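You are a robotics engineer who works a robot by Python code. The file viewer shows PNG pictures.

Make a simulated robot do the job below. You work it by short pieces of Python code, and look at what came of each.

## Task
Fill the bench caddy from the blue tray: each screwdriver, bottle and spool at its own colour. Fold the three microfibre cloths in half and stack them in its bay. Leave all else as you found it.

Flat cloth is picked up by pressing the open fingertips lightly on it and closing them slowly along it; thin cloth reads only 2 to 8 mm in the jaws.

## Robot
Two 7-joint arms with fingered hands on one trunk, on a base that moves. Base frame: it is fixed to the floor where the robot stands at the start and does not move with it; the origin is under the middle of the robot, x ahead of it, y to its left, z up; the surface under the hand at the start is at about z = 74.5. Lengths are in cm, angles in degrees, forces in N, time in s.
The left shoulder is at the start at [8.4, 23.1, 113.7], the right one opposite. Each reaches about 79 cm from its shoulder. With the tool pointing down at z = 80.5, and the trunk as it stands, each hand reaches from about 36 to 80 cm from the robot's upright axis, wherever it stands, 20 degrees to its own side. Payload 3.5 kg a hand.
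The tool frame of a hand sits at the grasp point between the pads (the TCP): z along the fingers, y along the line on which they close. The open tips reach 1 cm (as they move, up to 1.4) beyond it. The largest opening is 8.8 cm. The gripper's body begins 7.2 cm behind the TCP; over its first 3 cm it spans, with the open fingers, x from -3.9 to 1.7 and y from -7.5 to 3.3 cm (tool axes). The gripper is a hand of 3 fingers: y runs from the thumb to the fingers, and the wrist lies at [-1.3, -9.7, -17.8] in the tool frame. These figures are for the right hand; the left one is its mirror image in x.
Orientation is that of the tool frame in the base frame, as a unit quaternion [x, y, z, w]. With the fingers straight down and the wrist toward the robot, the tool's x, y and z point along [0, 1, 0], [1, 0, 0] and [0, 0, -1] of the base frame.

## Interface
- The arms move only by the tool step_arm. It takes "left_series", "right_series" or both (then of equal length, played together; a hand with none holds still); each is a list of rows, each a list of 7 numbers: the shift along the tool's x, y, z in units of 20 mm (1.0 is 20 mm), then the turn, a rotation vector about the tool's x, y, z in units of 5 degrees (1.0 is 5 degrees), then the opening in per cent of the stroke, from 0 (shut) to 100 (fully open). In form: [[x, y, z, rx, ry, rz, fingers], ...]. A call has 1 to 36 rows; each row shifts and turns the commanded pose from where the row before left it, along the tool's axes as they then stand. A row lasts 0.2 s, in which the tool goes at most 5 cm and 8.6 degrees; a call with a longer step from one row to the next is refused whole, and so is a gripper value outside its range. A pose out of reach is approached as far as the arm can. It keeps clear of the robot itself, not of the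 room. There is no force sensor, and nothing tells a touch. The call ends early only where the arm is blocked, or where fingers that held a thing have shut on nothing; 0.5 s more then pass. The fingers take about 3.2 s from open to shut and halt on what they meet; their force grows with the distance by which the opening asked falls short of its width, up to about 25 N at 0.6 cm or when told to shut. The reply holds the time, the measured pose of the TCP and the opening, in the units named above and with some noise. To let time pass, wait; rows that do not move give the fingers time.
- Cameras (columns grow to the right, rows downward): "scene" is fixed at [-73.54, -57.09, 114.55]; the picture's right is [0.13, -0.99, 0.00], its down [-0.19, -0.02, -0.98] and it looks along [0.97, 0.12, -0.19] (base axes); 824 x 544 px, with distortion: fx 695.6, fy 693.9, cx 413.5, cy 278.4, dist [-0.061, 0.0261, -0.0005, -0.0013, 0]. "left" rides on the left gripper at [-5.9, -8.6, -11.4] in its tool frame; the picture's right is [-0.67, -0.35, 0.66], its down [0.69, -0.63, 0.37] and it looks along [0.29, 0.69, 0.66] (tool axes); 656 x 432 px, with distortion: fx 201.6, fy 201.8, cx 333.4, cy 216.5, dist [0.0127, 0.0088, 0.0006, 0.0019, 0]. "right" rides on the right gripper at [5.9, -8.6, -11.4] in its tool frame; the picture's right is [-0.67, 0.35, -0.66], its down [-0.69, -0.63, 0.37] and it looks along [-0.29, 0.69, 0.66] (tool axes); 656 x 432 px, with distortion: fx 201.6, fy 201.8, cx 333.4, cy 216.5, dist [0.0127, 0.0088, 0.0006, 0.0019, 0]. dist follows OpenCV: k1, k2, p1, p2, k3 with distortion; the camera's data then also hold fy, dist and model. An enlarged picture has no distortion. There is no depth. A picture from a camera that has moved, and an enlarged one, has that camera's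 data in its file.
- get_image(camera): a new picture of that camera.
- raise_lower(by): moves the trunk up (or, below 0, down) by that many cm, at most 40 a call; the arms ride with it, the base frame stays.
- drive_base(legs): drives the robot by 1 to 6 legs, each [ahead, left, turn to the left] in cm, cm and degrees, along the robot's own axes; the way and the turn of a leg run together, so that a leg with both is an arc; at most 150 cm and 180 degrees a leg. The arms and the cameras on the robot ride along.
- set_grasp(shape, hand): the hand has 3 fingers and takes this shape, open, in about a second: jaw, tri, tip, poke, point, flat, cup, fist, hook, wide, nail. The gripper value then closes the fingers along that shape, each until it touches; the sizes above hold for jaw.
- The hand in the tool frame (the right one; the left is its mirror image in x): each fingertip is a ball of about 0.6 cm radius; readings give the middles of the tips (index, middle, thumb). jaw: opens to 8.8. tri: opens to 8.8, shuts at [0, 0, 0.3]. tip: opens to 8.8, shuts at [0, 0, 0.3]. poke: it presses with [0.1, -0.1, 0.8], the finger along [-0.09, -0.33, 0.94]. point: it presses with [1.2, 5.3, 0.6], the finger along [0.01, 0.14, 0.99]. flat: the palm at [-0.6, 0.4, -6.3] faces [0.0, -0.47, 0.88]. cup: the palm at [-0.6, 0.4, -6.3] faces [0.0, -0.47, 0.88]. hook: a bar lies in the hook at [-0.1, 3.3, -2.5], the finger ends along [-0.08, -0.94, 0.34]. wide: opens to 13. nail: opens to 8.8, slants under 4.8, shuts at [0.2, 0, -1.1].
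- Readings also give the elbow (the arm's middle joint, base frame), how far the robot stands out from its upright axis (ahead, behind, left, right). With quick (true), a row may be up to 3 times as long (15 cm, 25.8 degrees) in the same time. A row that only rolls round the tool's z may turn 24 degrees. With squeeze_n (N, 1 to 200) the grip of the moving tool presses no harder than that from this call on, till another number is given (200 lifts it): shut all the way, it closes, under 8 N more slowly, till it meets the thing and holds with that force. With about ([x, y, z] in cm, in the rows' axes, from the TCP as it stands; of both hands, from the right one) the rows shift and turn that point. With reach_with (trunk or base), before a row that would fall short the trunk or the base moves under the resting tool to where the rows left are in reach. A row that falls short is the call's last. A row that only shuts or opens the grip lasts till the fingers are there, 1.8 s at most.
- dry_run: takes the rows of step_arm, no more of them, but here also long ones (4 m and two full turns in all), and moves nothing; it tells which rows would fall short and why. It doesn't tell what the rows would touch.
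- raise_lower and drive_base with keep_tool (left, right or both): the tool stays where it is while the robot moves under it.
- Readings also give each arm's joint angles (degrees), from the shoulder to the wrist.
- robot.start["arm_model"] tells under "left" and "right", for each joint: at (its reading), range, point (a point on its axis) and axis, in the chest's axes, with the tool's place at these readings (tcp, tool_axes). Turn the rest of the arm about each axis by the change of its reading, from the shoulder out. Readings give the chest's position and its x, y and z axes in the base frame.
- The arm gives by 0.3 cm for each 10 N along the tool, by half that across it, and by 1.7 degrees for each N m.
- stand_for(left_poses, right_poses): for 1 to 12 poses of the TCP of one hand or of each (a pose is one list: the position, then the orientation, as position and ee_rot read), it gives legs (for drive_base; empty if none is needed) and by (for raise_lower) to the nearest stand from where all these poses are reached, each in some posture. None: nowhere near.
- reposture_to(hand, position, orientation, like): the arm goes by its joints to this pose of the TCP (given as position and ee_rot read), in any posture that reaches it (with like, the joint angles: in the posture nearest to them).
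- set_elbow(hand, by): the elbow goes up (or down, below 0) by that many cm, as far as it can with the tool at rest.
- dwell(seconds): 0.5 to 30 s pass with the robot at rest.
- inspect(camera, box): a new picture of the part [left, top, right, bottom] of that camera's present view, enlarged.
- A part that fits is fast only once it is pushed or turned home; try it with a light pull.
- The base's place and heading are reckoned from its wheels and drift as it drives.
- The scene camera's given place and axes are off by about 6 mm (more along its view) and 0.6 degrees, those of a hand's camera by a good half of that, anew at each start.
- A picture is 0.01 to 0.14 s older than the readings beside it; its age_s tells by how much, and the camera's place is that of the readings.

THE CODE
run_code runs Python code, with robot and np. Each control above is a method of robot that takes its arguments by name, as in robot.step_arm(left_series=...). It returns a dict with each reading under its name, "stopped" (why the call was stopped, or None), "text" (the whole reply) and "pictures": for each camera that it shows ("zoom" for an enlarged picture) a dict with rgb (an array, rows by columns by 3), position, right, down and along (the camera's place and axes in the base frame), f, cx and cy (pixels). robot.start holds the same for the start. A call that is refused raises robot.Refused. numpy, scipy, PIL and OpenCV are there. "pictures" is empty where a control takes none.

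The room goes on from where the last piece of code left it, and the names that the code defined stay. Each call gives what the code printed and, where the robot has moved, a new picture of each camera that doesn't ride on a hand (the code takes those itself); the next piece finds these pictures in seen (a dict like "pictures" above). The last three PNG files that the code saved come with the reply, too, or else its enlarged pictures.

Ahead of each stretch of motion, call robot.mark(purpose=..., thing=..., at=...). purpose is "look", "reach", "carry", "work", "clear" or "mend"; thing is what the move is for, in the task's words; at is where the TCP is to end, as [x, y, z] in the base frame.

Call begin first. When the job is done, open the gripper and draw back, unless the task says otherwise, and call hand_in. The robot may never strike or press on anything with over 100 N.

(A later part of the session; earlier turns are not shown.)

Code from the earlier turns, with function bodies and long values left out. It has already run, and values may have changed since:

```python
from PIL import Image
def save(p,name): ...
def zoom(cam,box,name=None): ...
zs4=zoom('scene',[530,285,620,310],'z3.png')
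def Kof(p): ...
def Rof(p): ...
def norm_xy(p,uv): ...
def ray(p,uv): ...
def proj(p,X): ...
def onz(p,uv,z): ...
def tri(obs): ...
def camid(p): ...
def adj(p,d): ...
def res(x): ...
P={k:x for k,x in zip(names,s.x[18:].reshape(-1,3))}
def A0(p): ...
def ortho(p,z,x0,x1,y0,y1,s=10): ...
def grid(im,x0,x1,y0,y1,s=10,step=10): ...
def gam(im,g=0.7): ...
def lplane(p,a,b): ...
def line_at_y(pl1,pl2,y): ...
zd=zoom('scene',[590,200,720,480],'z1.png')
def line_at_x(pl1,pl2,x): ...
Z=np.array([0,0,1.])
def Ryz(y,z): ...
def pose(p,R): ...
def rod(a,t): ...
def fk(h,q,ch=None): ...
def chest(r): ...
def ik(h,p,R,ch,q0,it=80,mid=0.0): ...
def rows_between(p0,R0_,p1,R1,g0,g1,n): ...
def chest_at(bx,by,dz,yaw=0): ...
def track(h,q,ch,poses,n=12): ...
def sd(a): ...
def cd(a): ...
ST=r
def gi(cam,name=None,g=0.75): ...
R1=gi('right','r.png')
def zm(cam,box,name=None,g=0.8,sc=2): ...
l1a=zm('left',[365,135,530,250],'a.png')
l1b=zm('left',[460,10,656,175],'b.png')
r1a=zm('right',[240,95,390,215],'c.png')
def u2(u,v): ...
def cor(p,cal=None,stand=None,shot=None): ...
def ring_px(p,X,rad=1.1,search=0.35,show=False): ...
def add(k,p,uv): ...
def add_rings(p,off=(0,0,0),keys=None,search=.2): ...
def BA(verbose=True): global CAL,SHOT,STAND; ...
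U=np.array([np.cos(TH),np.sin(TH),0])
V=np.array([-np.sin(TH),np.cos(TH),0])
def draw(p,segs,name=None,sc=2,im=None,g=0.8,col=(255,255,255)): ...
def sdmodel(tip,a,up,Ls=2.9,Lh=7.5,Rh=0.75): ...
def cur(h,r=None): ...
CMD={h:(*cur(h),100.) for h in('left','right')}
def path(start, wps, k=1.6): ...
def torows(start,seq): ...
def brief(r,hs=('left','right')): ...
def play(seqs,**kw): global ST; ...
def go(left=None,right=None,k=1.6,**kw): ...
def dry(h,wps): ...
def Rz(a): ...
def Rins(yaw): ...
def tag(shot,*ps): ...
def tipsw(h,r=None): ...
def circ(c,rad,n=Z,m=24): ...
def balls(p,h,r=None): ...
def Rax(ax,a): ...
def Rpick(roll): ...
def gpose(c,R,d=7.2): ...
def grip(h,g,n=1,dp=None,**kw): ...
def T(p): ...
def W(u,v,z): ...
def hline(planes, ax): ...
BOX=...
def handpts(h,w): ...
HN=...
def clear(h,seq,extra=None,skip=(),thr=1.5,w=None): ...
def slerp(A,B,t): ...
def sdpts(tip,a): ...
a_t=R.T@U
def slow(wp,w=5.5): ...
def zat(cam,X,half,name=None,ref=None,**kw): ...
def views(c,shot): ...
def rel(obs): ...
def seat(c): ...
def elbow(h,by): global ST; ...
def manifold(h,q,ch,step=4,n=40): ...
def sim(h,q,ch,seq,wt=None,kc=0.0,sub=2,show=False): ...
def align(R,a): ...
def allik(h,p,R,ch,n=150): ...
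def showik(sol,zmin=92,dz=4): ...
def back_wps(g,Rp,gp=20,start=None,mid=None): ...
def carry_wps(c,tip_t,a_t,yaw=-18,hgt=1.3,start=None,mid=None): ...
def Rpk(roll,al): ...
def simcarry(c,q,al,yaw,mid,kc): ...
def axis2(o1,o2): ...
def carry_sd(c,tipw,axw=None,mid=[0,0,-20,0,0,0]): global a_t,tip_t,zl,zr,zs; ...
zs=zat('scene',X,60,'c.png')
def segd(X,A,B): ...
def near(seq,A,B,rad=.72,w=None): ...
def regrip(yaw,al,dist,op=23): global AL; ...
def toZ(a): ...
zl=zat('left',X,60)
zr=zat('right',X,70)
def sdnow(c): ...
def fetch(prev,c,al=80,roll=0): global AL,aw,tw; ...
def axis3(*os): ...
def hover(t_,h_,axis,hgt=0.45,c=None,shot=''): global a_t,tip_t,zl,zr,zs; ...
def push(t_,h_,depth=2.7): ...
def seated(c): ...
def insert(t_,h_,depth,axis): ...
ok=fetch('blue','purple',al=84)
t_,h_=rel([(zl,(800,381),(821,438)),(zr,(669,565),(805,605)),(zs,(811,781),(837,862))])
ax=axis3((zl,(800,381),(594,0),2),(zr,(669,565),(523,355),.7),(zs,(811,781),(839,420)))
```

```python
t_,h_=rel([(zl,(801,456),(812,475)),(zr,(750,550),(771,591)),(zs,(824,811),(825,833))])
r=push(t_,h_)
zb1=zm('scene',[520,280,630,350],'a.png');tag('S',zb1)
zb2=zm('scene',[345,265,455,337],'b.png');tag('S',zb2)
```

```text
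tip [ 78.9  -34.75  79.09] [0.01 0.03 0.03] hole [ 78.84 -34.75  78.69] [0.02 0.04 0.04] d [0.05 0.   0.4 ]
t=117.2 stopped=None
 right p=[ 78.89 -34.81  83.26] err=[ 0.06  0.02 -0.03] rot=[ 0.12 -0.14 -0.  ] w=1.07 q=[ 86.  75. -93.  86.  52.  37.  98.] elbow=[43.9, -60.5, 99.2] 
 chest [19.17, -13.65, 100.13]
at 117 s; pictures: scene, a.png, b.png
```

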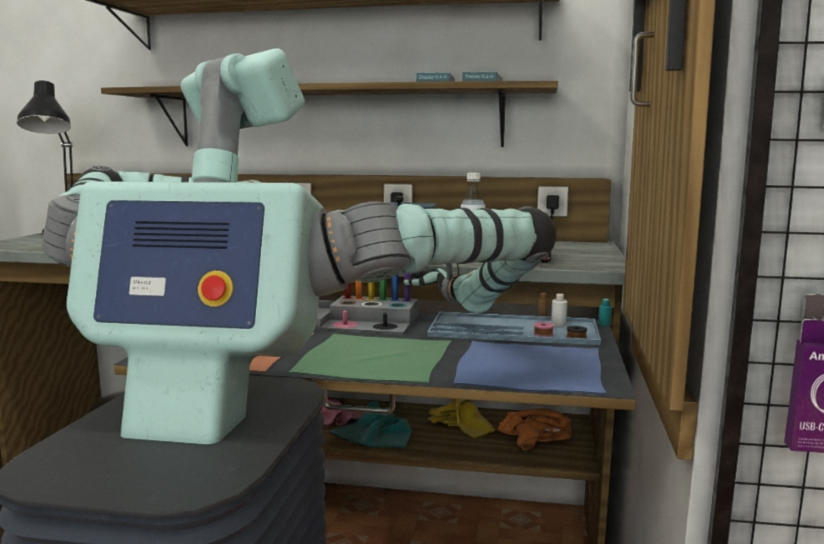

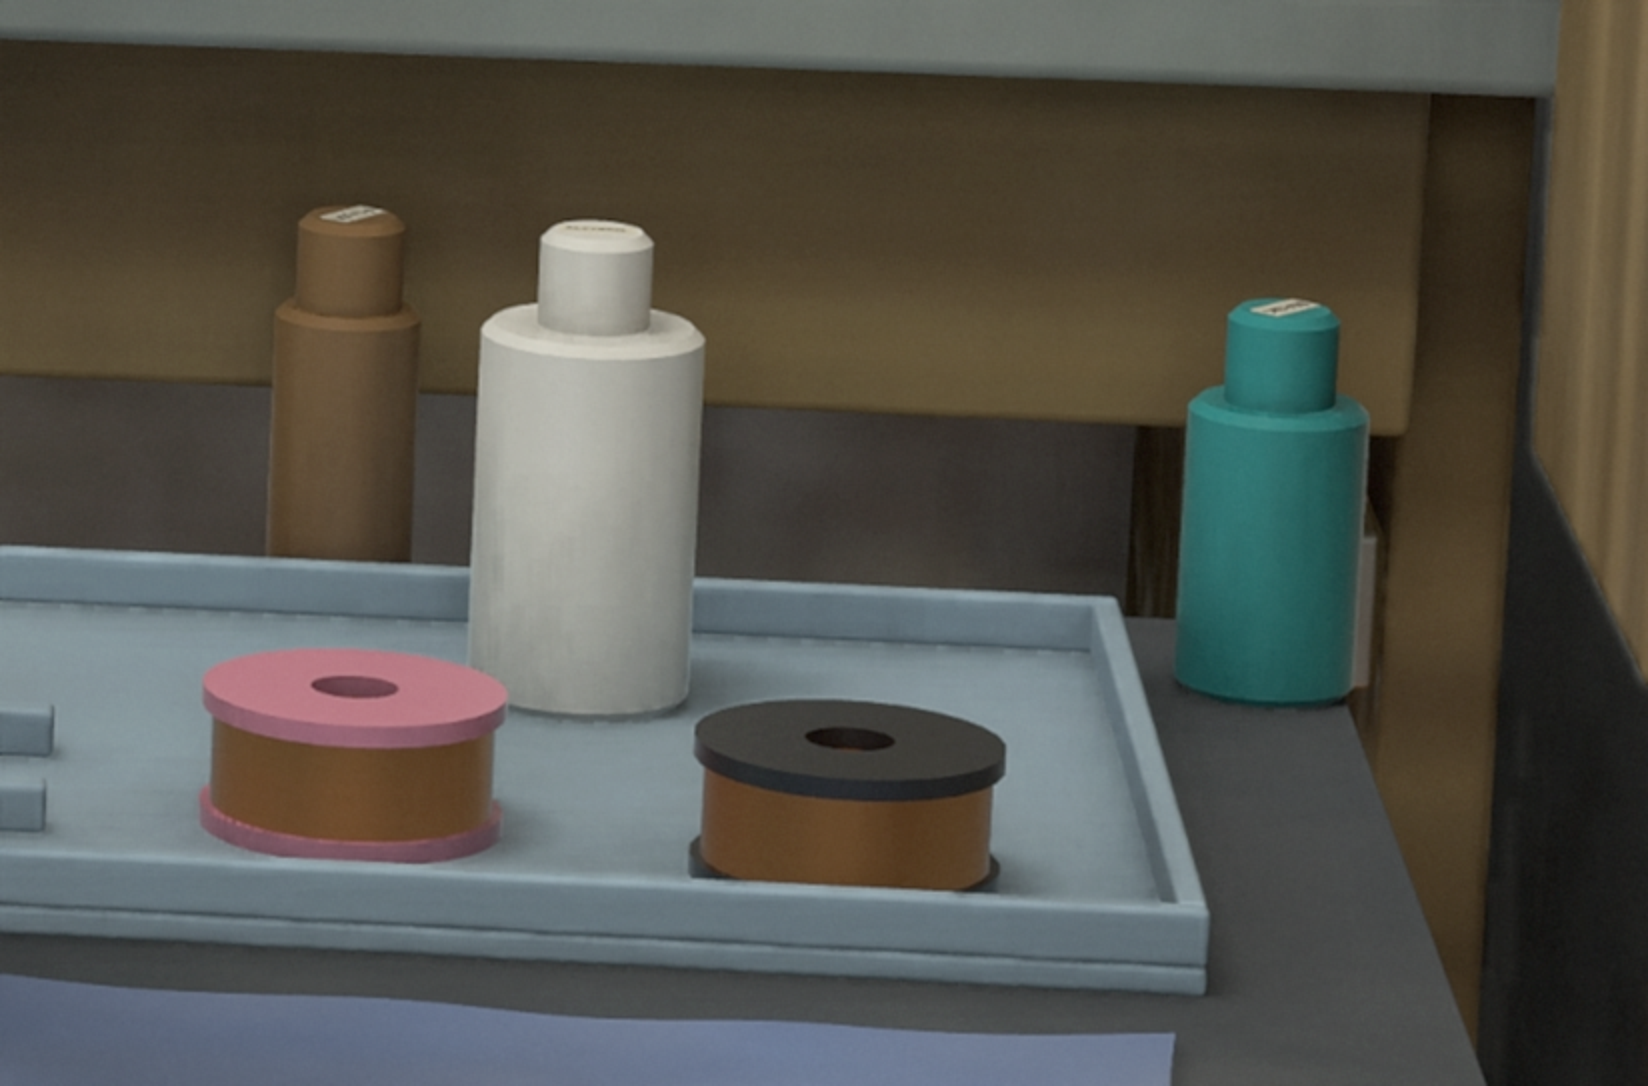

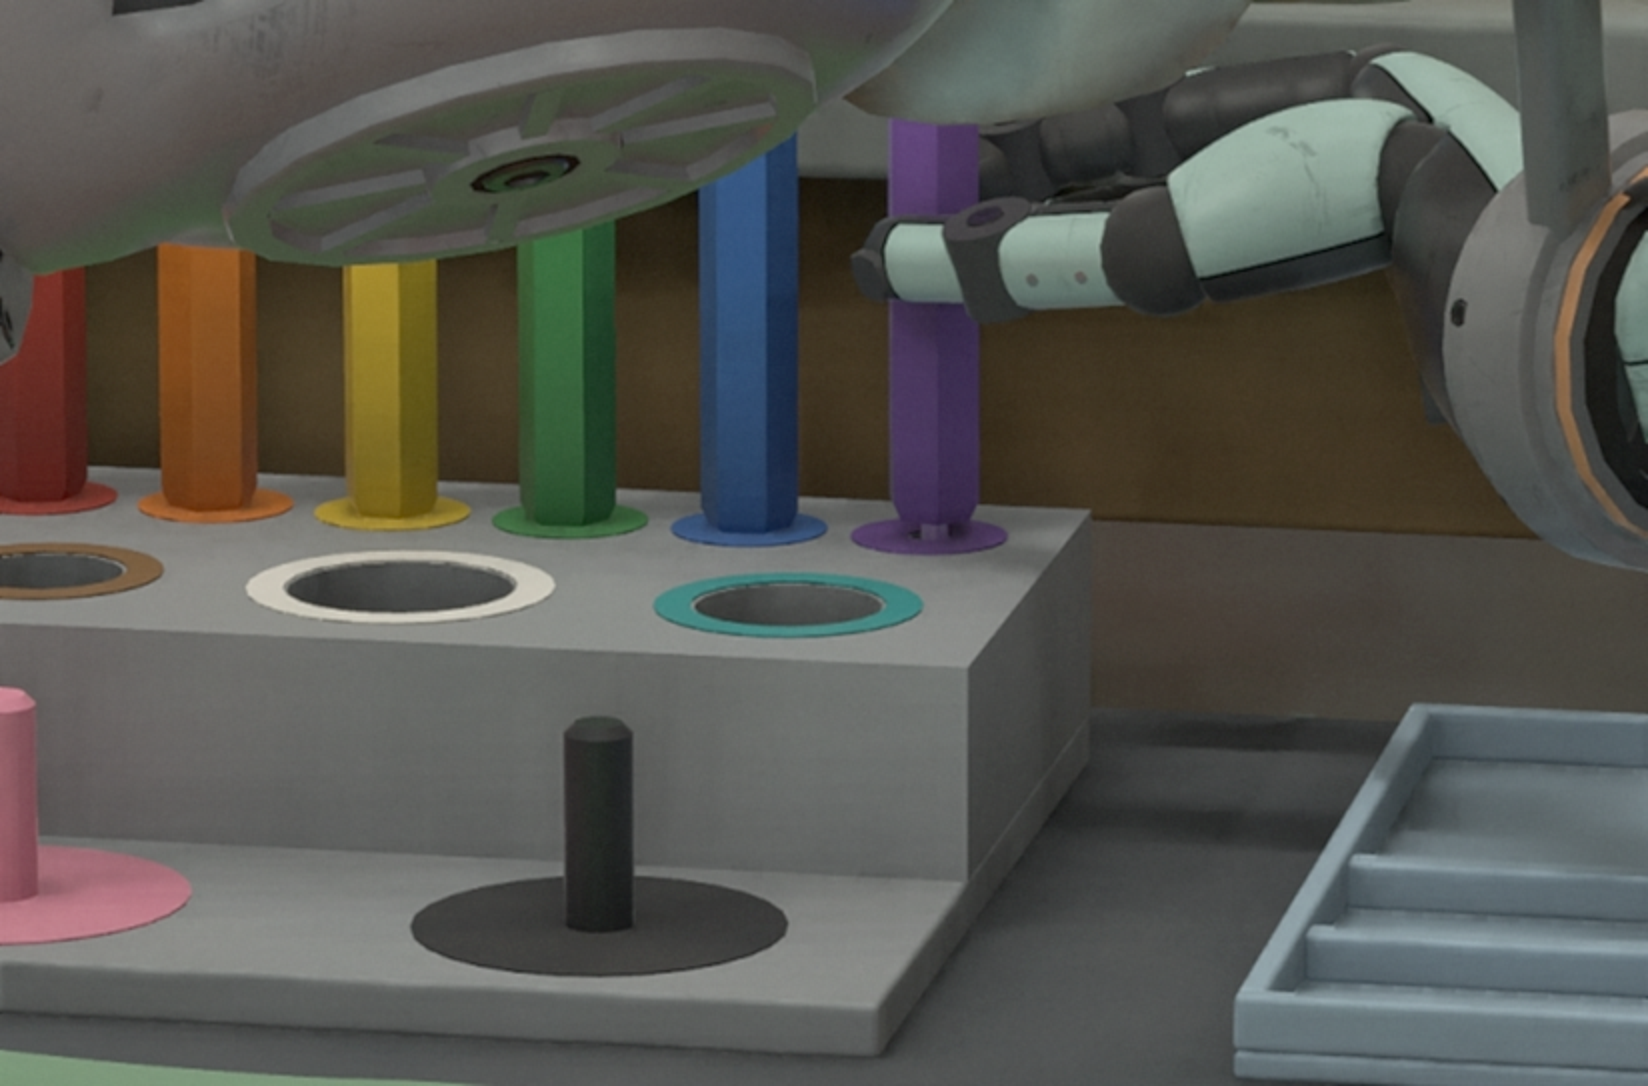

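```python
ZT=74.67;q_=cor(zb1)
def up_from(base,uv,p=None):
    o,d=ray(p or q_,u2(*uv));t=(base[:2]-o[:2])@d[:2]/(d[:2]@d[:2]);return o+d*t
def pxr(X,px): return px/2/q_['f']*((X-q_['position'])@q_['along'])
wb=onz(q_,u2(578,689),ZT+.3);print('white',wb,T(wb),'top',up_from(wb,(597,230)),'shoulder',up_from(wb,(593,327)),'r',pxr(wb,111),pxr(wb,57))
tb=onz(q_,u2(1266,682),ZT);print('teal',tb,T(tb),'top',up_from(tb,(1284,308)),'shoulder',up_from(tb,(1279,402)),'r',pxr(tb,91),pxr(tb,56))
bt,e=tri([(q_,u2(352,214)),(cor(r1a),u2(1246,607))]);print('brown top',bt,T(bt),e,'r',pxr(bt,73),pxr(bt,53),'shoulder',up_from(bt,(347,309)))
print('brown base',[T(onz(cor(l1b),u2(*uv),ZT)) for uv in[(838,70),(850,76),(870,76)]])
pb=onz(q_,u2(350,819),ZT+.3);print('pink',pb,T(pb),up_from(pb,(354,686)),pxr(pb,151),pxr(pb,43),tri([(q_,u2(354,686)),(cor(R1),u2(733,453))]))
kb=onz(q_,u2(844,872),ZT+.3);print('black',kb,T(kb),up_from(kb,(849,739)),pxr(kb,155),pxr(kb,45))
print('tray right',T(onz(q_,u2(1116,598),75.85)),T(onz(q_,u2(1205,908),75.85)),'table right',T(onz(q_,u2(1350,712),ZT)),T(onz(q_,u2(1480,1080),ZT)),'back',T(onz(q_,u2(1150,618),ZT)))
im=ortho(cor(l1a),78.68,70,83,-38,-18,60);Image.fromarray(grid(im,70,83,-38,-18,60,1)).save('a.png')
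```

```text
white [ 76.24 -68.79  74.97] [ 79.41 -65.11  74.97] top [ 76.25 -68.76  81.92] shoulder [ 76.25 -68.77  80.46] r 1.6425284805166465 0.8434605710761157
teal [ 79.38 -79.13  74.67] [ 83.03 -75.29  74.67] top [ 79.39 -79.07  80.4 ] shoulder [ 79.39 -79.07  78.97] r 1.3620011882519585 0.8381545773858206
brown top [ 81.58 -65.47  80.84] [ 84.59 -61.55  80.84] [0.07 0.07] r 1.1121383259287465 0.807442894167446 shoulder [ 81.58 -65.49  79.41]
brown base [array([ 85.02, -60.82,  74.67]), array([ 84.47, -60.63,  74.67]), array([ 83.88, -60.65,  74.67])]
pink [ 68.51 -65.11  74.97] [ 71.51 -61.8   74.97] [ 68.51 -65.09  76.91] 2.13119240860188 0.6068958514561645 (array([ 67.08, -64.98,  77.25]), array([0.04, 0.04]))
black [ 66.8  -71.78  74.97] [ 70.11 -68.54  74.97] [ 66.8  -71.75  76.87] 2.1492386074808865 0.6239724989460639
tray right [ 83.03 -73.05  75.85] [ 66.11 -73.04  75.85] table right [ 81.49 -76.37  74.67] [ 62.74 -76.33  74.67] back [ 86.61 -73.86  74.67]
at 117 s; pictures: a.png
```

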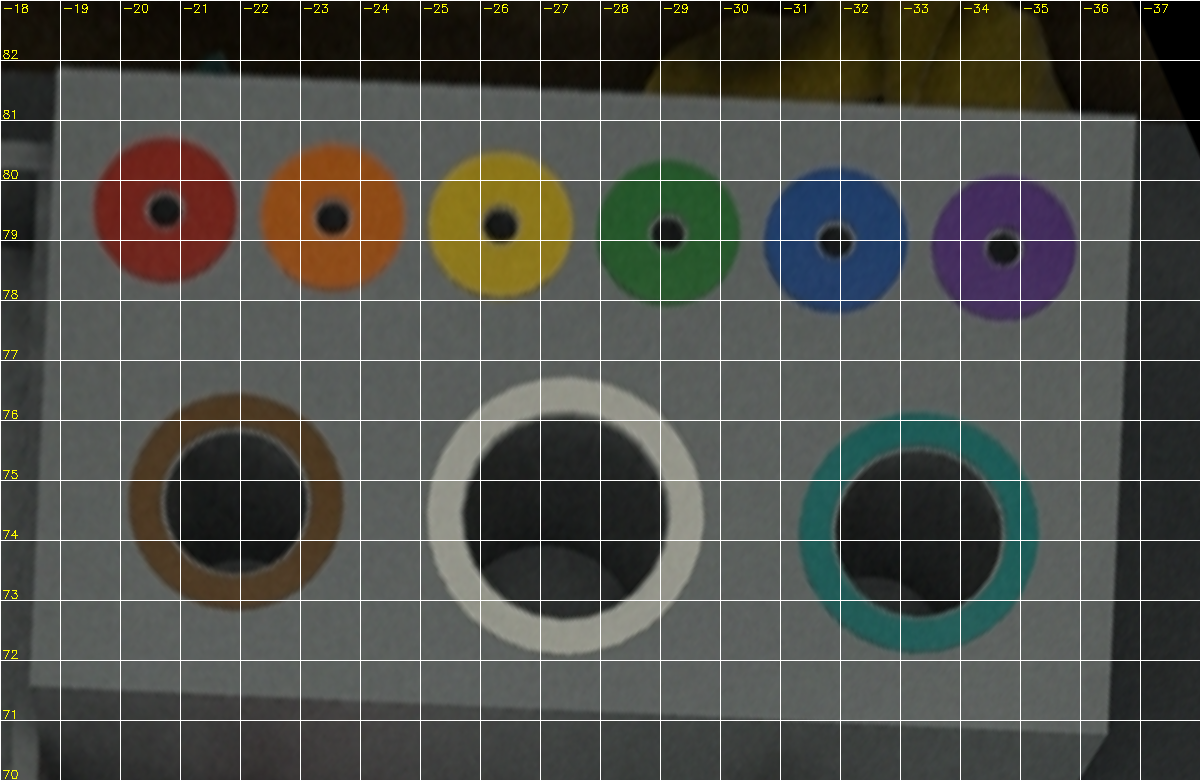

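```python
seat('purple');BOX.pop('sds',None)
BOX['trayB']=([82.3,-73,74],[82.65,-38.1,75.87]);BOX['trayR']=([65.8,-73.05,74],[82.65,-72.7,75.87])
BOT={'white':dict(c=W(79.15,-65.1,0),z0=74.98,H=7.0,r=1.6),'brown':dict(c=W(84.55,-61.55,0),z0=74.68,H=6.2,r=1.1),'teal':dict(c=W(82.7,-75.25,0),z0=74.68,H=5.7,r=1.3)}
for k,b in BOT.items():
    t=T(b['c']);BOX[k]=([t[0]-b['r'],t[1]-b['r'],74],[t[0]+b['r'],t[1]+b['r'],b['z0']+b['H']])
BOX['wall']=([22,-90,78],[130,-78.9,170]);BOX['slab']=([85.15,-80,83.25],[130,60,86.3])
def Rb(psi,t,s=0):
    y=U*cd(psi)+V*sd(psi);f=U*sd(psi)-V*cd(psi);R=Ryz(y,f*sd(t)-Z*cd(t));return R@Rax([1,0,0],s)
def mind(p,R,w,skip=(),h='right'):
    S=handpts(h,w);X=T(S[:,:3]@R.T+p);best=(9,)
    for b,(lo,hi) in BOX.items():
        if b in skip: continue
        d=np.linalg.norm(np.maximum(np.maximum(np.array(lo)-X,X-np.array(hi)),0),axis=1)-S[:,3];j=d.argmin()
        if d[j]<best[0]: best=(round(float(d[j]),2),b,HN[j])
    return best
GB=np.array([-.15,-.05,.33]);shd=fk('right',ST['right_joint angles'],chest(ST))[2][1];print(shd)
for k,psis,ts in(('white',(0,30,50),(0,15)),('brown',(60,75,90,105),(20,30,40)),('teal',(-90,-70,-50,0,20,35,50,60),(-30,0,20,30,40,50))):
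    b=BOT[k];cp=b['c']+Z*(b['z0']+b['H']-.68)
    for psi in psis:
        for t in ts:
            R=Rb(psi,t);p=cp-R@GB;m=mind(p,R,2.6,skip=(k,'white'))
            if m[0]>0: print(k,psi,t,m,'reach %.1f'%np.linalg.norm(p+R@[-1.27,-9.68,-17.78]-shd))
```

```text
[ 25.02 -37.01  99.98]
white 0 0 (1.59, 'slab', 'midP') reach 52.5
white 0 15 (1.59, 'slab', 'midP') reach 49.9
white 30 0 (1.62, 'slab', 'midP') reach 56.8
white 30 15 (2.06, 'slab', 'midP') reach 52.4
white 50 0 (0.67, 'wall', 'wrist') reach 60.1
white 50 15 (2.1, 'brown', 'midD') reach 55.4
brown 75 40 (0.28, 'slab', 'midP') reach 55.5
brown 90 20 (0.16, 'slab', 'midP') reach 63.5
brown 90 30 (0.74, 'slab', 'midP') reach 61.1
brown 90 40 (1.17, 'slab', 'midD') reach 59.1
brown 105 20 (0.15, 'slab', 'thM') reach 66.3
brown 105 30 (0.74, 'slab', 'thM') reach 64.4
brown 105 40 (0.24, 'wall', 'wrist') reach 62.8
teal 20 50 (0.1, 'slab', 'midP') reach 52.8
teal 35 50 (0.22, 'slab', 'midP') reach 53.6
at 117 s; pictures: none, as the robot has not moved
```

```python
BOX['spools']=([67.5,-71,74],[73.5,-59.5,77.0])
res_=[]
b=BOT['teal']
for zc,w in((79.7,2.4),(78.0,3.3),(77.3,3.3)):
    for psi in range(-150,80,10):
        for t in range(0,81,10):
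            for s in(-15,0,15):
                R=Rb(psi,t,s);p=b['c']+Z*zc-R@GB;m=mind(p,R,w,skip=('teal','white','brown'))
                if m[0]>0.35: res_.append((zc,psi,t,s,m,round(float(np.linalg.norm(p+R@[-1.27,-9.68,-17.78]-shd)),1)))
for x in res_:
    if x[3]==0 or x[2]<=40: print(x)
```

```text
(79.7, 20, 60, 0, (0.4, 'slab', 'midPM'), 51.6)
(79.7, 30, 60, 0, (0.54, 'slab', 'midP'), 51.8)
(79.7, 40, 50, 0, (0.46, 'slab', 'midP'), 54.2)
(79.7, 40, 60, 0, (0.92, 'slab', 'midP'), 52.7)
(79.7, 50, 40, 15, (0.64, 'slab', 'midP'), 56.4)
(79.7, 50, 60, 0, (0.98, 'wall', 'wrist'), 54.2)
(79.7, 60, 40, 15, (0.63, 'wall', 'wrist'), 57.4)
(78.0, -30, 0, -15, (0.5, 'slab', 'midP'), 55.1)
(78.0, -20, 0, -15, (0.45, 'slab', 'midP'), 55.9)
(78.0, 10, 30, -15, (0.53, 'slab', 'midP'), 54.9)
(78.0, 10, 40, -15, (0.72, 'slab', 'midPM'), 53.4)
(78.0, 20, 40, -15, (0.84, 'slab', 'midP'), 54.6)
(78.0, 20, 50, 0, (0.68, 'slab', 'midPM'), 53.0)
(78.0, 30, 40, 0, (0.59, 'slab', 'midPM'), 55.3)
(78.0, 30, 50, 0, (1.21, 'slab', 'midPM'), 53.4)
(78.0, 40, 40, 0, (0.7, 'wall', 'wrist'), 56.5)
(78.0, 40, 40, 15, (0.76, 'slab', 'midPM'), 56.0)
(78.0, 40, 50, 0, (1.63, 'trayR', 'idx'), 54.5)
(78.0, 50, 30, 15, (0.59, 'slab', 'midPM'), 59.4)
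(78.0, 50, 40, 15, (1.17, 'slab', 'midPM'), 56.6)
(78.0, 50, 60, 0, (0.68, 'trayR', 'cam'), 54.6)
(78.0, 60, 40, 15, (0.63, 'wall', 'wrist'), 57.5)
(77.3, -30, 0, -15, (0.68, 'wall', 'midP'), 55.2)
(77.3, -20, 0, -15, (0.55, 'slab', 'midPM'), 56.0)
(77.3, 0, 40, -15, (0.48, 'slab', 'midPM'), 53.0)
(77.3, 10, 30, -15, (0.6, 'slab', 'midPM'), 55.0)
(77.3, 10, 40, -15, (0.93, 'slab', 'midPM'), 53.6)
(77.3, 10, 50, 0, (0.46, 'slab', 'midM'), 53.4)
(77.3, 20, 40, -15, (1.44, 'spools', 'cam'), 54.7)
(77.3, 20, 40, 0, (0.71, 'slab', 'midPM'), 54.8)
(77.3, 20, 50, 0, (1.28, 'spools', 'cam'), 53.2)
(77.3, 30, 30, 0, (0.46, 'slab', 'midPM'), 57.7)
(77.3, 30, 40, 0, (1.04, 'slab', 'midPM'), 55.4)
(77.3, 30, 50, 0, (1.28, 'spools', 'cam'), 53.6)
(77.3, 40, 40, 0, (0.7, 'wall', 'wrist'), 56.6)
(77.3, 40, 40, 15, (0.85, 'slab', 'midM'), 56.1)
(77.3, 40, 50, 0, (1.19, 'trayR', 'idx'), 54.6)
(77.3, 50, 30, 15, (0.79, 'trayR', 'idx'), 59.4)
(77.3, 50, 40, 15, (0.9, 'trayR', 'idx'), 56.7)
(77.3, 60, 40, 15, (0.56, 'trayR', 'idx'), 57.6)
at 117 s; pictures: none, as the robot has not moved
```

```python
def armcheck(h,sq,q=None,kcs=(.03,.12),verbose=True):
    q=ST[h+'_joint angles'] if q is None else q
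    pf=fk(h,ST[h+'_joint angles'],chest(ST))[0];of=cur(h)[0]-pf;out=[]
    for kc in kcs:
        Q,E=sim(h,q,chest(ST),[(a-of,b,c) for a,b,c in sq],kc=kc);e=np.linalg.norm(fk(h,Q[-1],chest(ST))[0]+of-sq[-1][0]);out.append((Q,E))
        if verbose: print('  kc',kc,'q',Q[-1].round(),'elb',E[-1].round(),'minz %.0f minv %.0f |q6|min %.0f step %.0f err %.2f'%(E[:,2].min(),T(E)[:,1].min(),np.abs(Q[:,5]).min(),np.abs(np.diff(Q,axis=0)).max(),e))
    return out
b=BOT['white'];Rw=Rb(15,0);gw=b['c']+Z*81.3-Rw@GB
p0,R0_,_=CMD['right']
wp1=slow([(p0-R0_[:,2]*2.6+Z*.6,R0_,25,1.3),(W(75,-45,88),slerp(R0_,Rw,.45),34),(gw+Z*4.5-U*2+V*2,slerp(R0_,Rw,.93),34),(gw+Z*2.6,Rw,34,1.5)])
sq=path((p0,R0_,25),wp1);clear('right',sq,thr=1.2);o=armcheck('right',sq)
for psi2 in(70,90):
    Rw2=Rb(psi2,0);pe=P['w_white']*[1,1,0]+Z*(78.68+.8+81.3-74.98)-Rw2@GB
    wp2=slow([(gw,Rw,34,1),(gw+Z*3,Rw,0,1.5),(W(75.5,-52,87),slerp(Rw,Rw2,.35),0),(W(74.5,-30,87),slerp(Rw,Rw2,.95),0),(pe,Rw2,0,1.5),(pe-Z*4.1,Rw2,0,.7)])
    sq2=path(sq[-1],wp2);clear('right',sq2,thr=1.2,skip=('white',),w=2.4);armcheck('right',sq2,o[0][0][-1])
```

```text
clear right 21 {'slab': (0.73, 'midP', 0), 'sd_purple': (0.18, 'idx', 1)}
  kc 0.03 q [ 115.   88. -119.   57.  -49.   51.  126.] elb [ 40. -62. 108.] minz 99 minv -62 |q6|min 34 step 11 err 0.00
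  kc 0.12 q [100.  90. -94.  58. -64.  56. 131.] elb [ 39. -63. 106.] minz 99 minv -62 |q6|min 33 step 11 err 0.00
clear right 33 {}
  kc 0.03 q [111.  65. -95.  88. -69.  50. 132.] elb [ 49. -54. 107.] minz 107 minv -61 |q6|min 49 step 6 err 0.00
  kc 0.12 q [100.  64. -77.  88. -84.  59. 135.] elb [ 49. -55. 103.] minz 103 minv -62 |q6|min 51 step 6 err 0.00
clear right 34 {}
  kc 0.03 q [109.  60. -90.  76. -63.  68. 100.] elb [ 51. -52. 105.] minz 105 minv -61 |q6|min 49 step 5 err 0.00
  kc 0.12 q [100.  59. -76.  76. -76.  74. 103.] elb [ 51. -53. 102.] minz 102 minv -62 |q6|min 51 step 5 err 0.00
at 117 s; pictures: none, as the robot has not moved
```

```python
robot.mark(purpose='clear',thing='purple screwdriver',at=[float(a) for a in wp1[0][0]])
grip('right',25,1)
robot.mark(purpose='reach',thing='white bottle',at=[float(a) for a in gw])
r=go(right=wp1);print(r['right_fingertips'])
Rf=gi('right','a.png');Rf['cam']='right';tag('Rw',Rf)
zs=zm('scene',[520,270,630,342],'b.png');tag('S',zs)
```

```text
t=118.7 stopped=None
 right p=[ 78.89 -34.81  83.3 ] err=[0.06 0.02 0.01] rot=[ 0.12 -0.14 -0.  ] w=2.19 q=[ 86.  75. -93.  86.  52.  37.  98.] elbow=[43.9, -60.5, 99.2] 
 chest [19.16, -13.65, 100.13]
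t=123.6 stopped=None
 right p=[ 76.06 -68.6   84.24] err=[0.06 0.01 0.01] rot=[ 0.18 -0.14  0.05] w=2.99 q=[ 118.   87. -125.   57.  -43.   50.  124.] elbow=[40.2, -61.7, 108.8] 
 chest [19.12, -13.69, 100.2]
[[0.46, 1.92, 0.32], [-0.87, 2.11, 0.3], [0.0, -2.14, 0.34]]
at 124 s; pictures: scene, a.png, b.png
```

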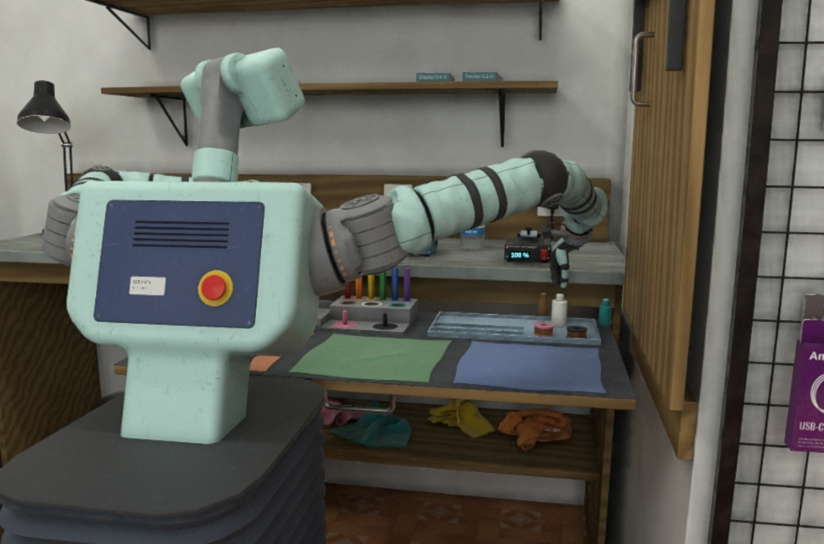

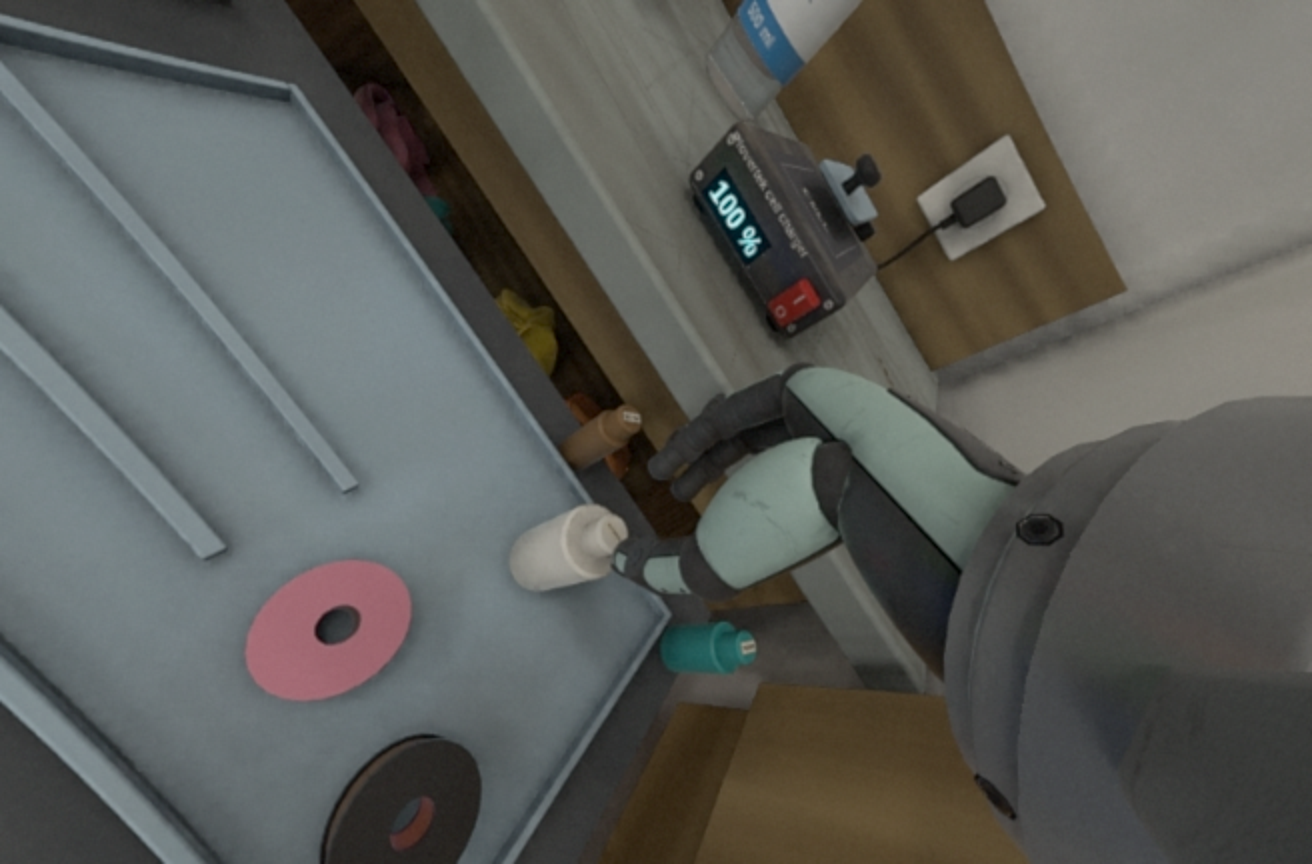

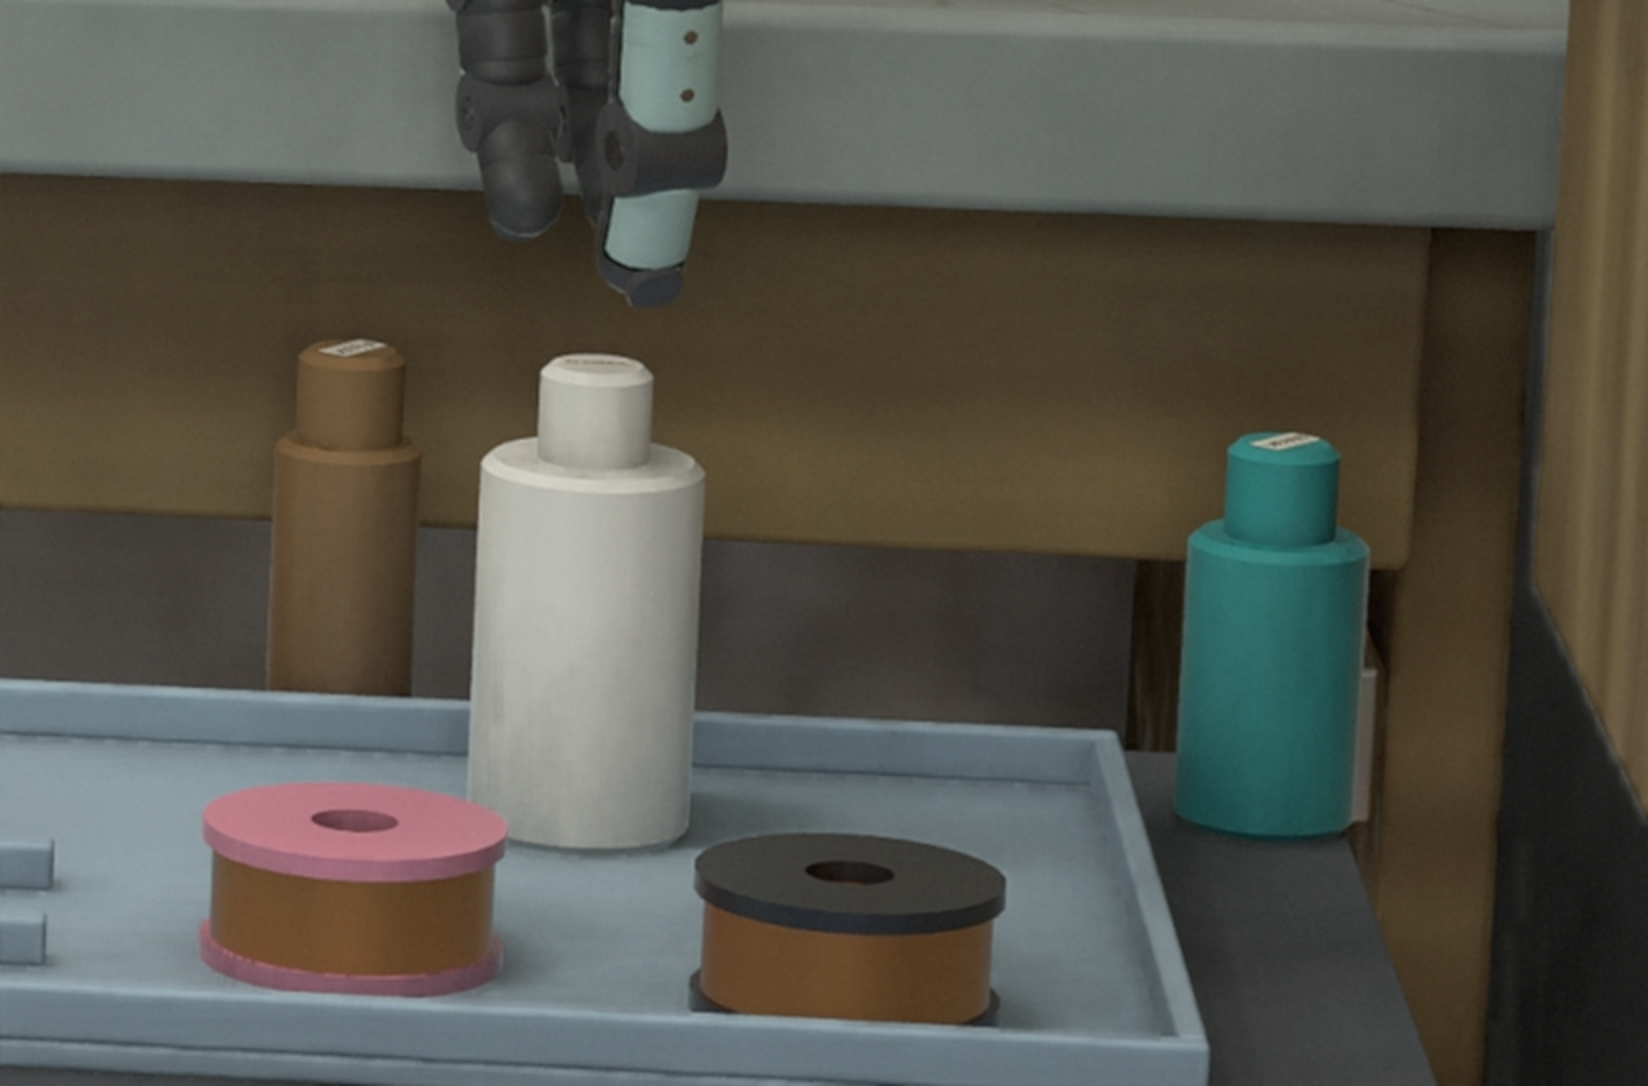

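```python
rb1=zm('right',[245,195,355,300],'a.png');rb2=zm('right',[305,285,415,358],'b.png');rb3=zm('right',[110,270,260,432],'c.png');tag('Rw',rb1,rb2,rb3)
```

```text
at 124 s; pictures: a.png, b.png, c.png
```

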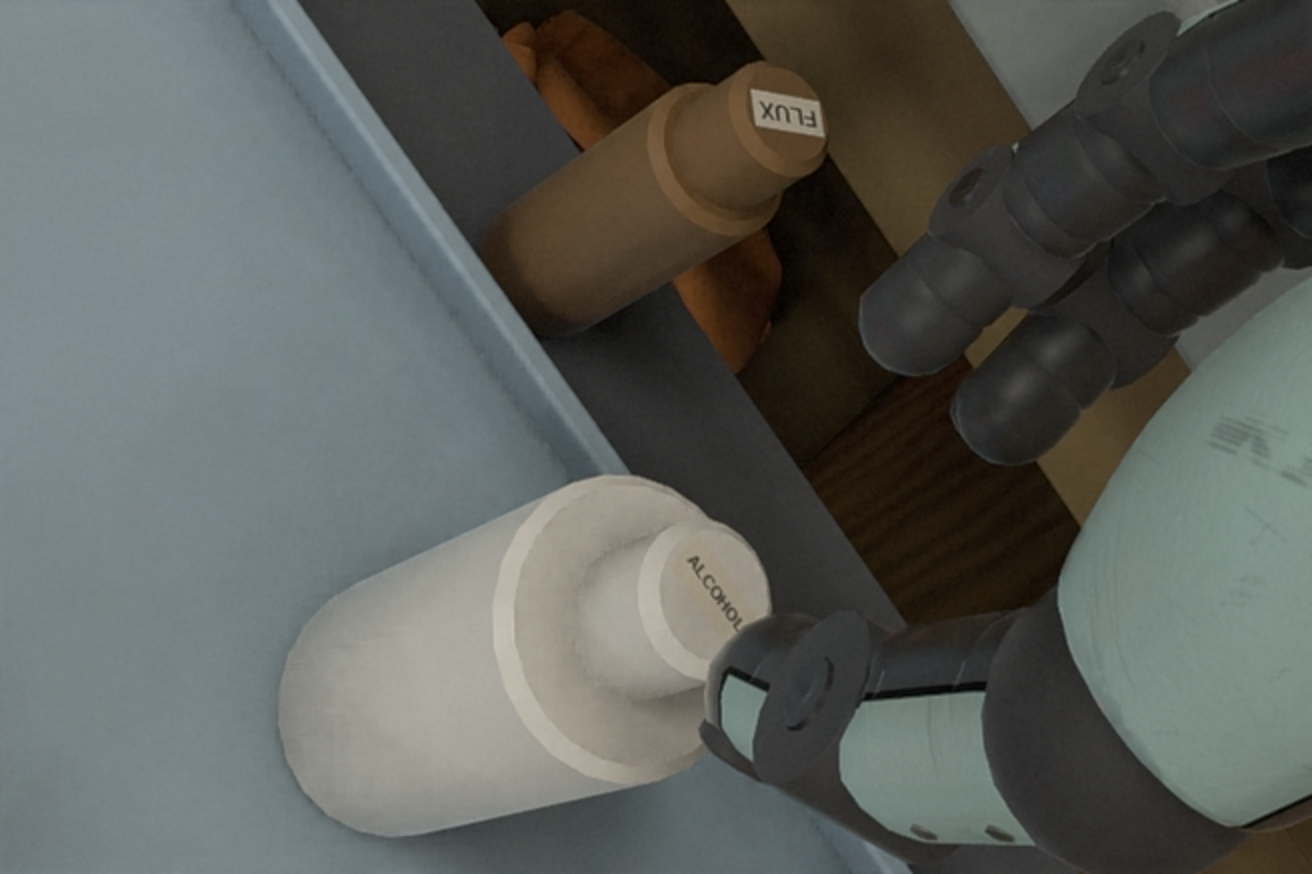

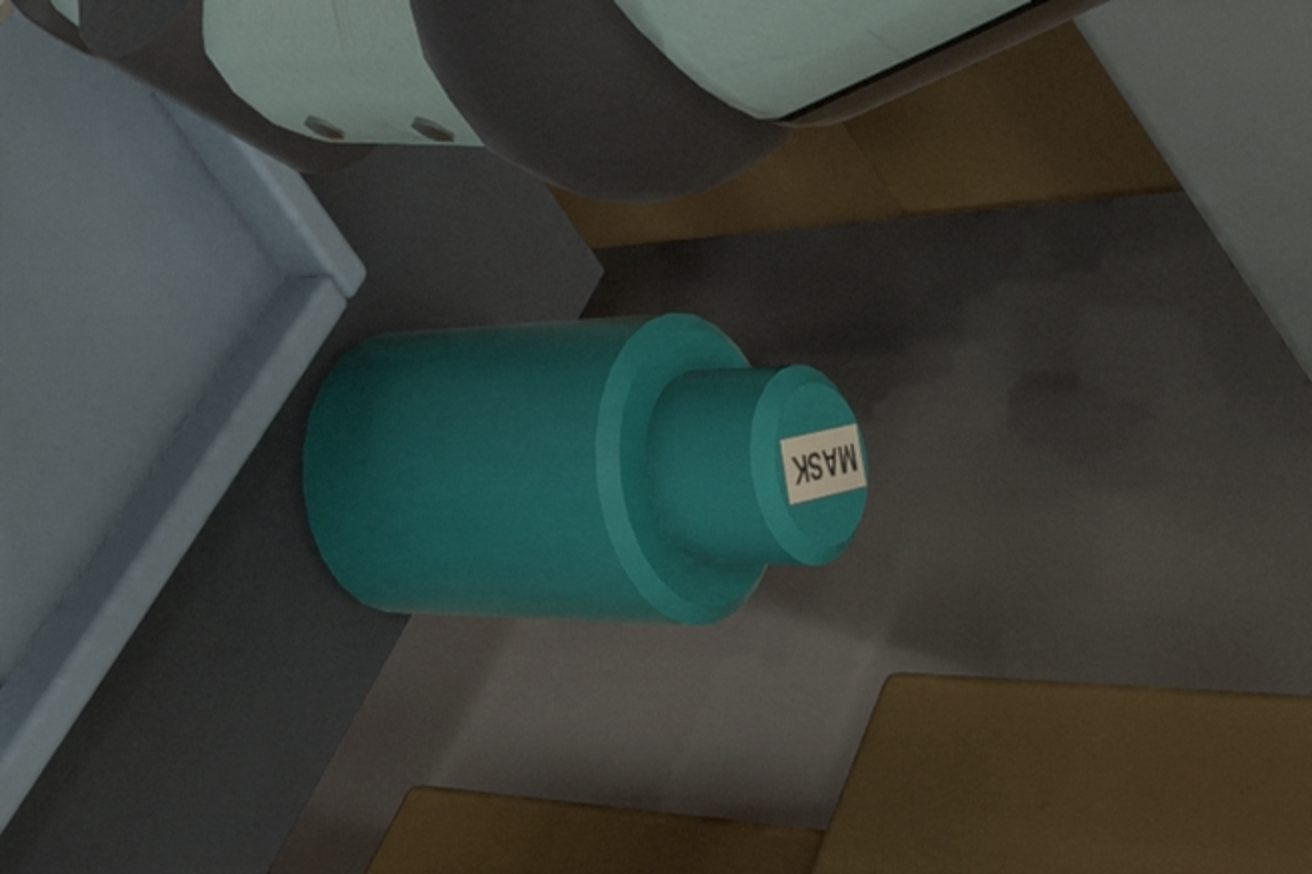

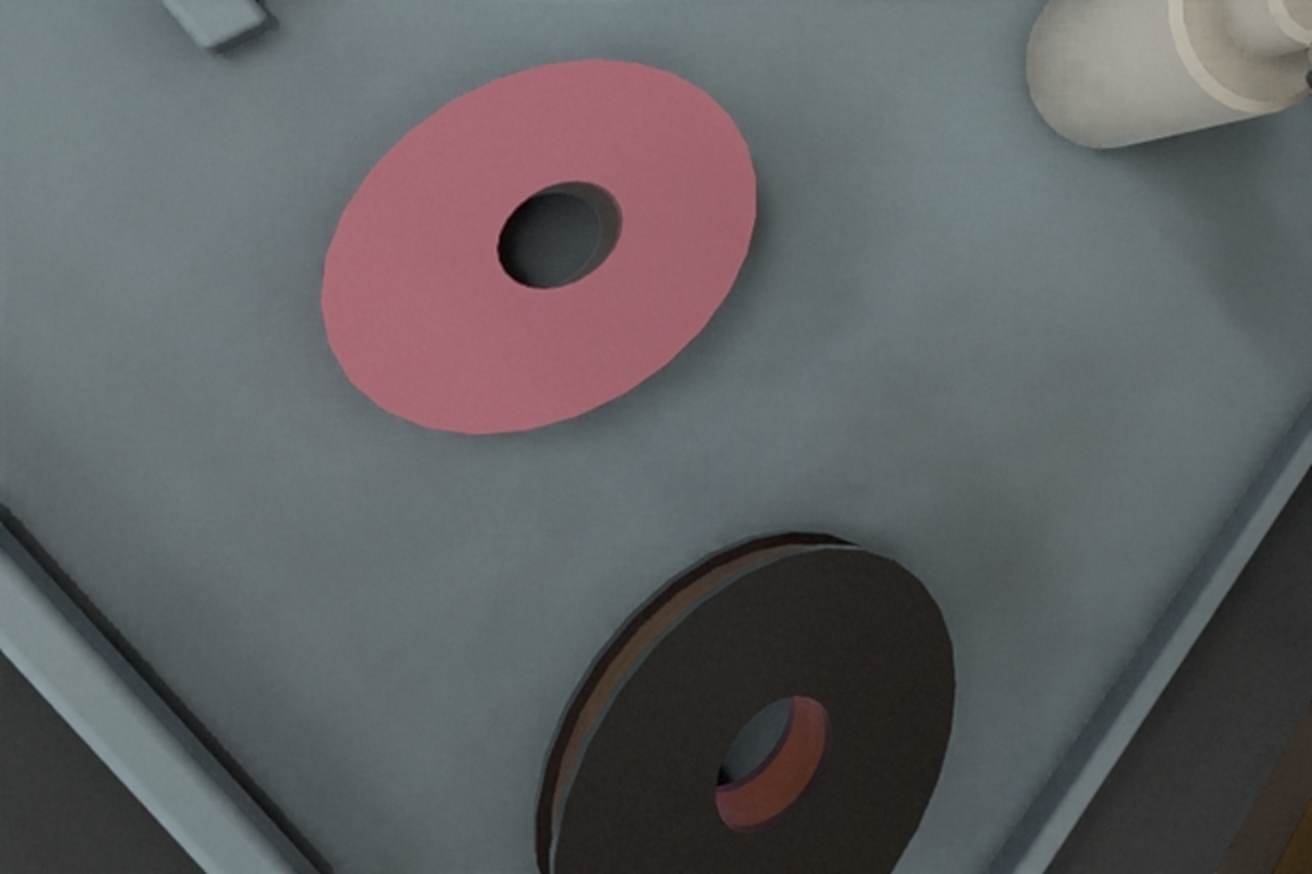

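```python
TOP={}
for k,a,p,b in(('white',(597,230),rb1,(717,597)),('brown',(352,214),rb1,(788,113)),('teal',(1284,308),rb2,(824,464)),('pink',(354,686),rb3,(560,234)),('black',(849,739),rb3,(773,763))):
    TOP[k],e=tri([(cor(zb1),u2(*a)),(cor(p),u2(*b))]);print(k,TOP[k],T(TOP[k]),e)
print('tray corner',T(tri([(cor(zb1),u2(1116,598)),(cor(rb2),u2(366,275))])[0]))
print('table corner',T(onz(cor(rb2),u2(603,270),ZT)),'back',T(onz(cor(rb1),u2(480,5),ZT)))
print('panel corner',T(tri([(cor(zb1),u2(1534,452)),(cor(rb2),u2(890,674))])[0]),tri([(cor(zb1),u2(1534,452)),(cor(rb2),u2(890,674))])[1])
print('slab',hline([(zs4,(0,127)),(zs4,(824,157)),(rb1,u2(950,0)),(rb2,u2(1180,190)),(rb2,u2(1305,375))],1))
print('panel',hline([(zd,(394,222)),(zd,(484,404)),(rb2,u2(885,680)),(rb2,u2(815,870))],0))
```

```text
white [ 75.28 -68.71  82.14] [ 78.45 -65.08  82.14] [0.03 0.03]
brown [ 81.29 -65.51  80.96] [ 84.3  -61.6   80.96] [0.02 0.02]
teal [ 78.65 -78.95  80.56] [ 82.3  -75.15  80.56] [0.01 0.01]
pink [ 67.79 -65.06  77.1 ] [ 70.79 -61.78  77.1 ] [0.01 0.01]
black [ 65.99 -71.66  77.09] [ 69.3  -68.46  77.09] [0.01 0.01]
tray corner [ 82.69 -73.    75.93]
table corner [ 86.27 -76.3   74.67] back [ 86.32 -57.61  74.67]
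panel corner [ 83.39 -78.98  78.3 ] [0. 0.]
slab (array([85.33, 83.27]), array([-0.03,  0.03,  0.04, -0.03, -0.01]))
panel (array([-78.79,  78.48]), array([ 0.15, -0.16,  0.01, -0.01]))
at 124 s; pictures: none, as the robot has not moved
```

```python
BOT={'white':dict(H=7.0,r=1.6),'brown':dict(H=6.2,r=1.1),'teal':dict(H=5.8,r=1.3)}
for k,b in BOT.items():
    t=T(TOP[k]);BOX[k]=([t[0]-b['r'],t[1]-b['r'],74],[t[0]+b['r'],t[1]+b['r'],t[2]])
BOX['slab']=([85.25,-80,83.25],[130,60,86.3])
gw=TOP['white']-Z*.7-Rw@GB-np.array([.05,0,0])
robot.mark(purpose='reach',thing='white bottle',at=[float(a) for a in gw])
r=go(right=[(gw+Z*1.5,Rw,34,1.0),(gw,Rw,34,.8)],k=1.0)
r=grip('right',0,2,squeeze_n=8);print(r['right_fingertips'])
def botpts(base_t,a_t,b): return np.array([[*(base_t-a_t*b['r']*.3),b['r']],[*(base_t-a_t*3),b['r']]])
def cyl(base,ax,b):
    return [circ(base,b['r'],ax),circ(base+ax*(b['H']-1.7),b['r'],ax),circ(base+ax*b['H'],.62,ax)]
def bviews(k,shot):
    global zl,zr,zs
    p,R=cur('right');bs=p+R@base_t;ax=-R@a_t;b=BOT[k];X=[bs,bs+ax*b['H'],P['w_'+k]]+circ(P['w_'+k],2.2)
    zl=zat('left',X,60);zr=zat('right',X,60);zs=zat('scene',X,55);tag('L'+shot,zl);tag('R'+shot,zr);tag('S',zs)
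    for z,n in((zl,'a.png'),(zr,'b.png'),(zs,'c.png')): draw(z,cyl(bs,ax,b)+[circ(P['w_'+k],b['r']+.1)],n,col=(255,0,255))
if 1.0<r['right_width']<1.9:
    p,R=cur('right');a_t=R.T@-Z;base_t=R.T@(TOP['white']-Z*7-p)
    Rw2=align(Rb(85,0),a_t);pe=P['w_white']+Z*.9-Rw2@base_t;p0=CMD['right'][0]
    wp2=slow([(p0+Z*3,Rw,0,1.3),(W(75.5,-52,87.2),slerp(Rw,Rw2,.4),0),(W(75,-29,87.4),slerp(Rw,Rw2,.97),0),(pe+Z*.6,Rw2,0,1.5),(pe,Rw2,0,1)])
    sq=path(CMD['right'],wp2);clear('right',sq[4:],botpts(base_t,a_t,BOT['white']),thr=1.2,skip=('white',),w=1.6);armcheck('right',sq)
    robot.mark(purpose='carry',thing='white bottle',at=[float(a) for a in pe-Z*4.2])
    r=go(right=wp2);print(r['right_fingertips']);bviews('white','w1')
```

```text
t=124.8 stopped=None
 right p=[ 75.31 -68.51  81.83] err=[0.06 0.04 0.06] rot=[ 0.18 -0.14  0.05] w=2.99 q=[ 115.   88. -124.   60.  -42.   46.  124.] elbow=[39.7, -62.2, 108.2] 
 chest [19.12, -13.7, 100.2]
t=126.5 stopped=None
 right p=[ 75.28 -68.53  81.85] err=[0.03 0.02 0.08] rot=[ 0.18 -0.14  0.05] w=1.00 q=[ 115.   88. -125.   60.  -42.   46.  124.] elbow=[39.7, -62.2, 108.2] 
 chest [19.12, -13.7, 100.2]
[[0.5, 1.15, 0.29], [-0.97, 1.0, 0.29], [-0.01, -1.11, 0.2]]
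at 127 s; pictures: scene
```

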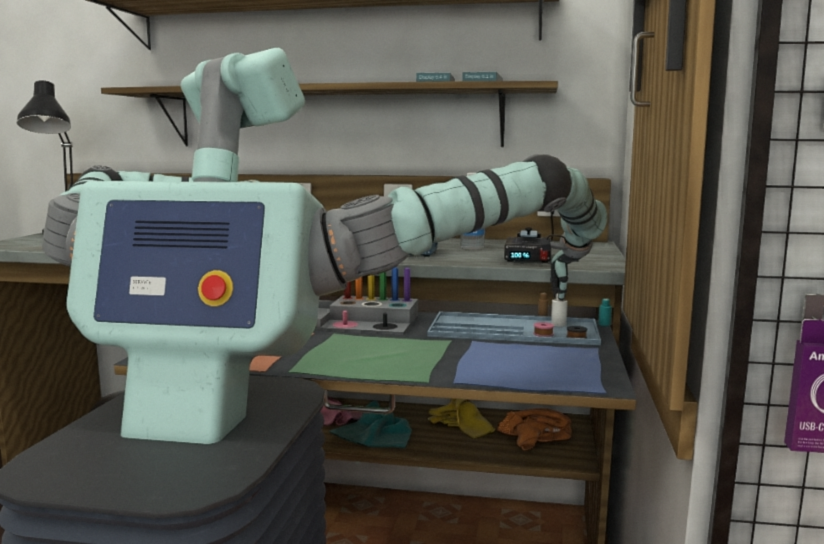

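```python
X=[TOP['white'],TOP['white']-Z*7]
zr=zat('right',X,60);zs=zat('scene',X,55);tag('Rw2',zr);tag('S',zs)
for z,n in((zr,'a.png'),(zs,'b.png')): draw(z,cyl(TOP['white']-Z*7,Z,BOT['white']),n,col=(255,0,255))
```

```text
at 127 s; pictures: a.png, b.png
```

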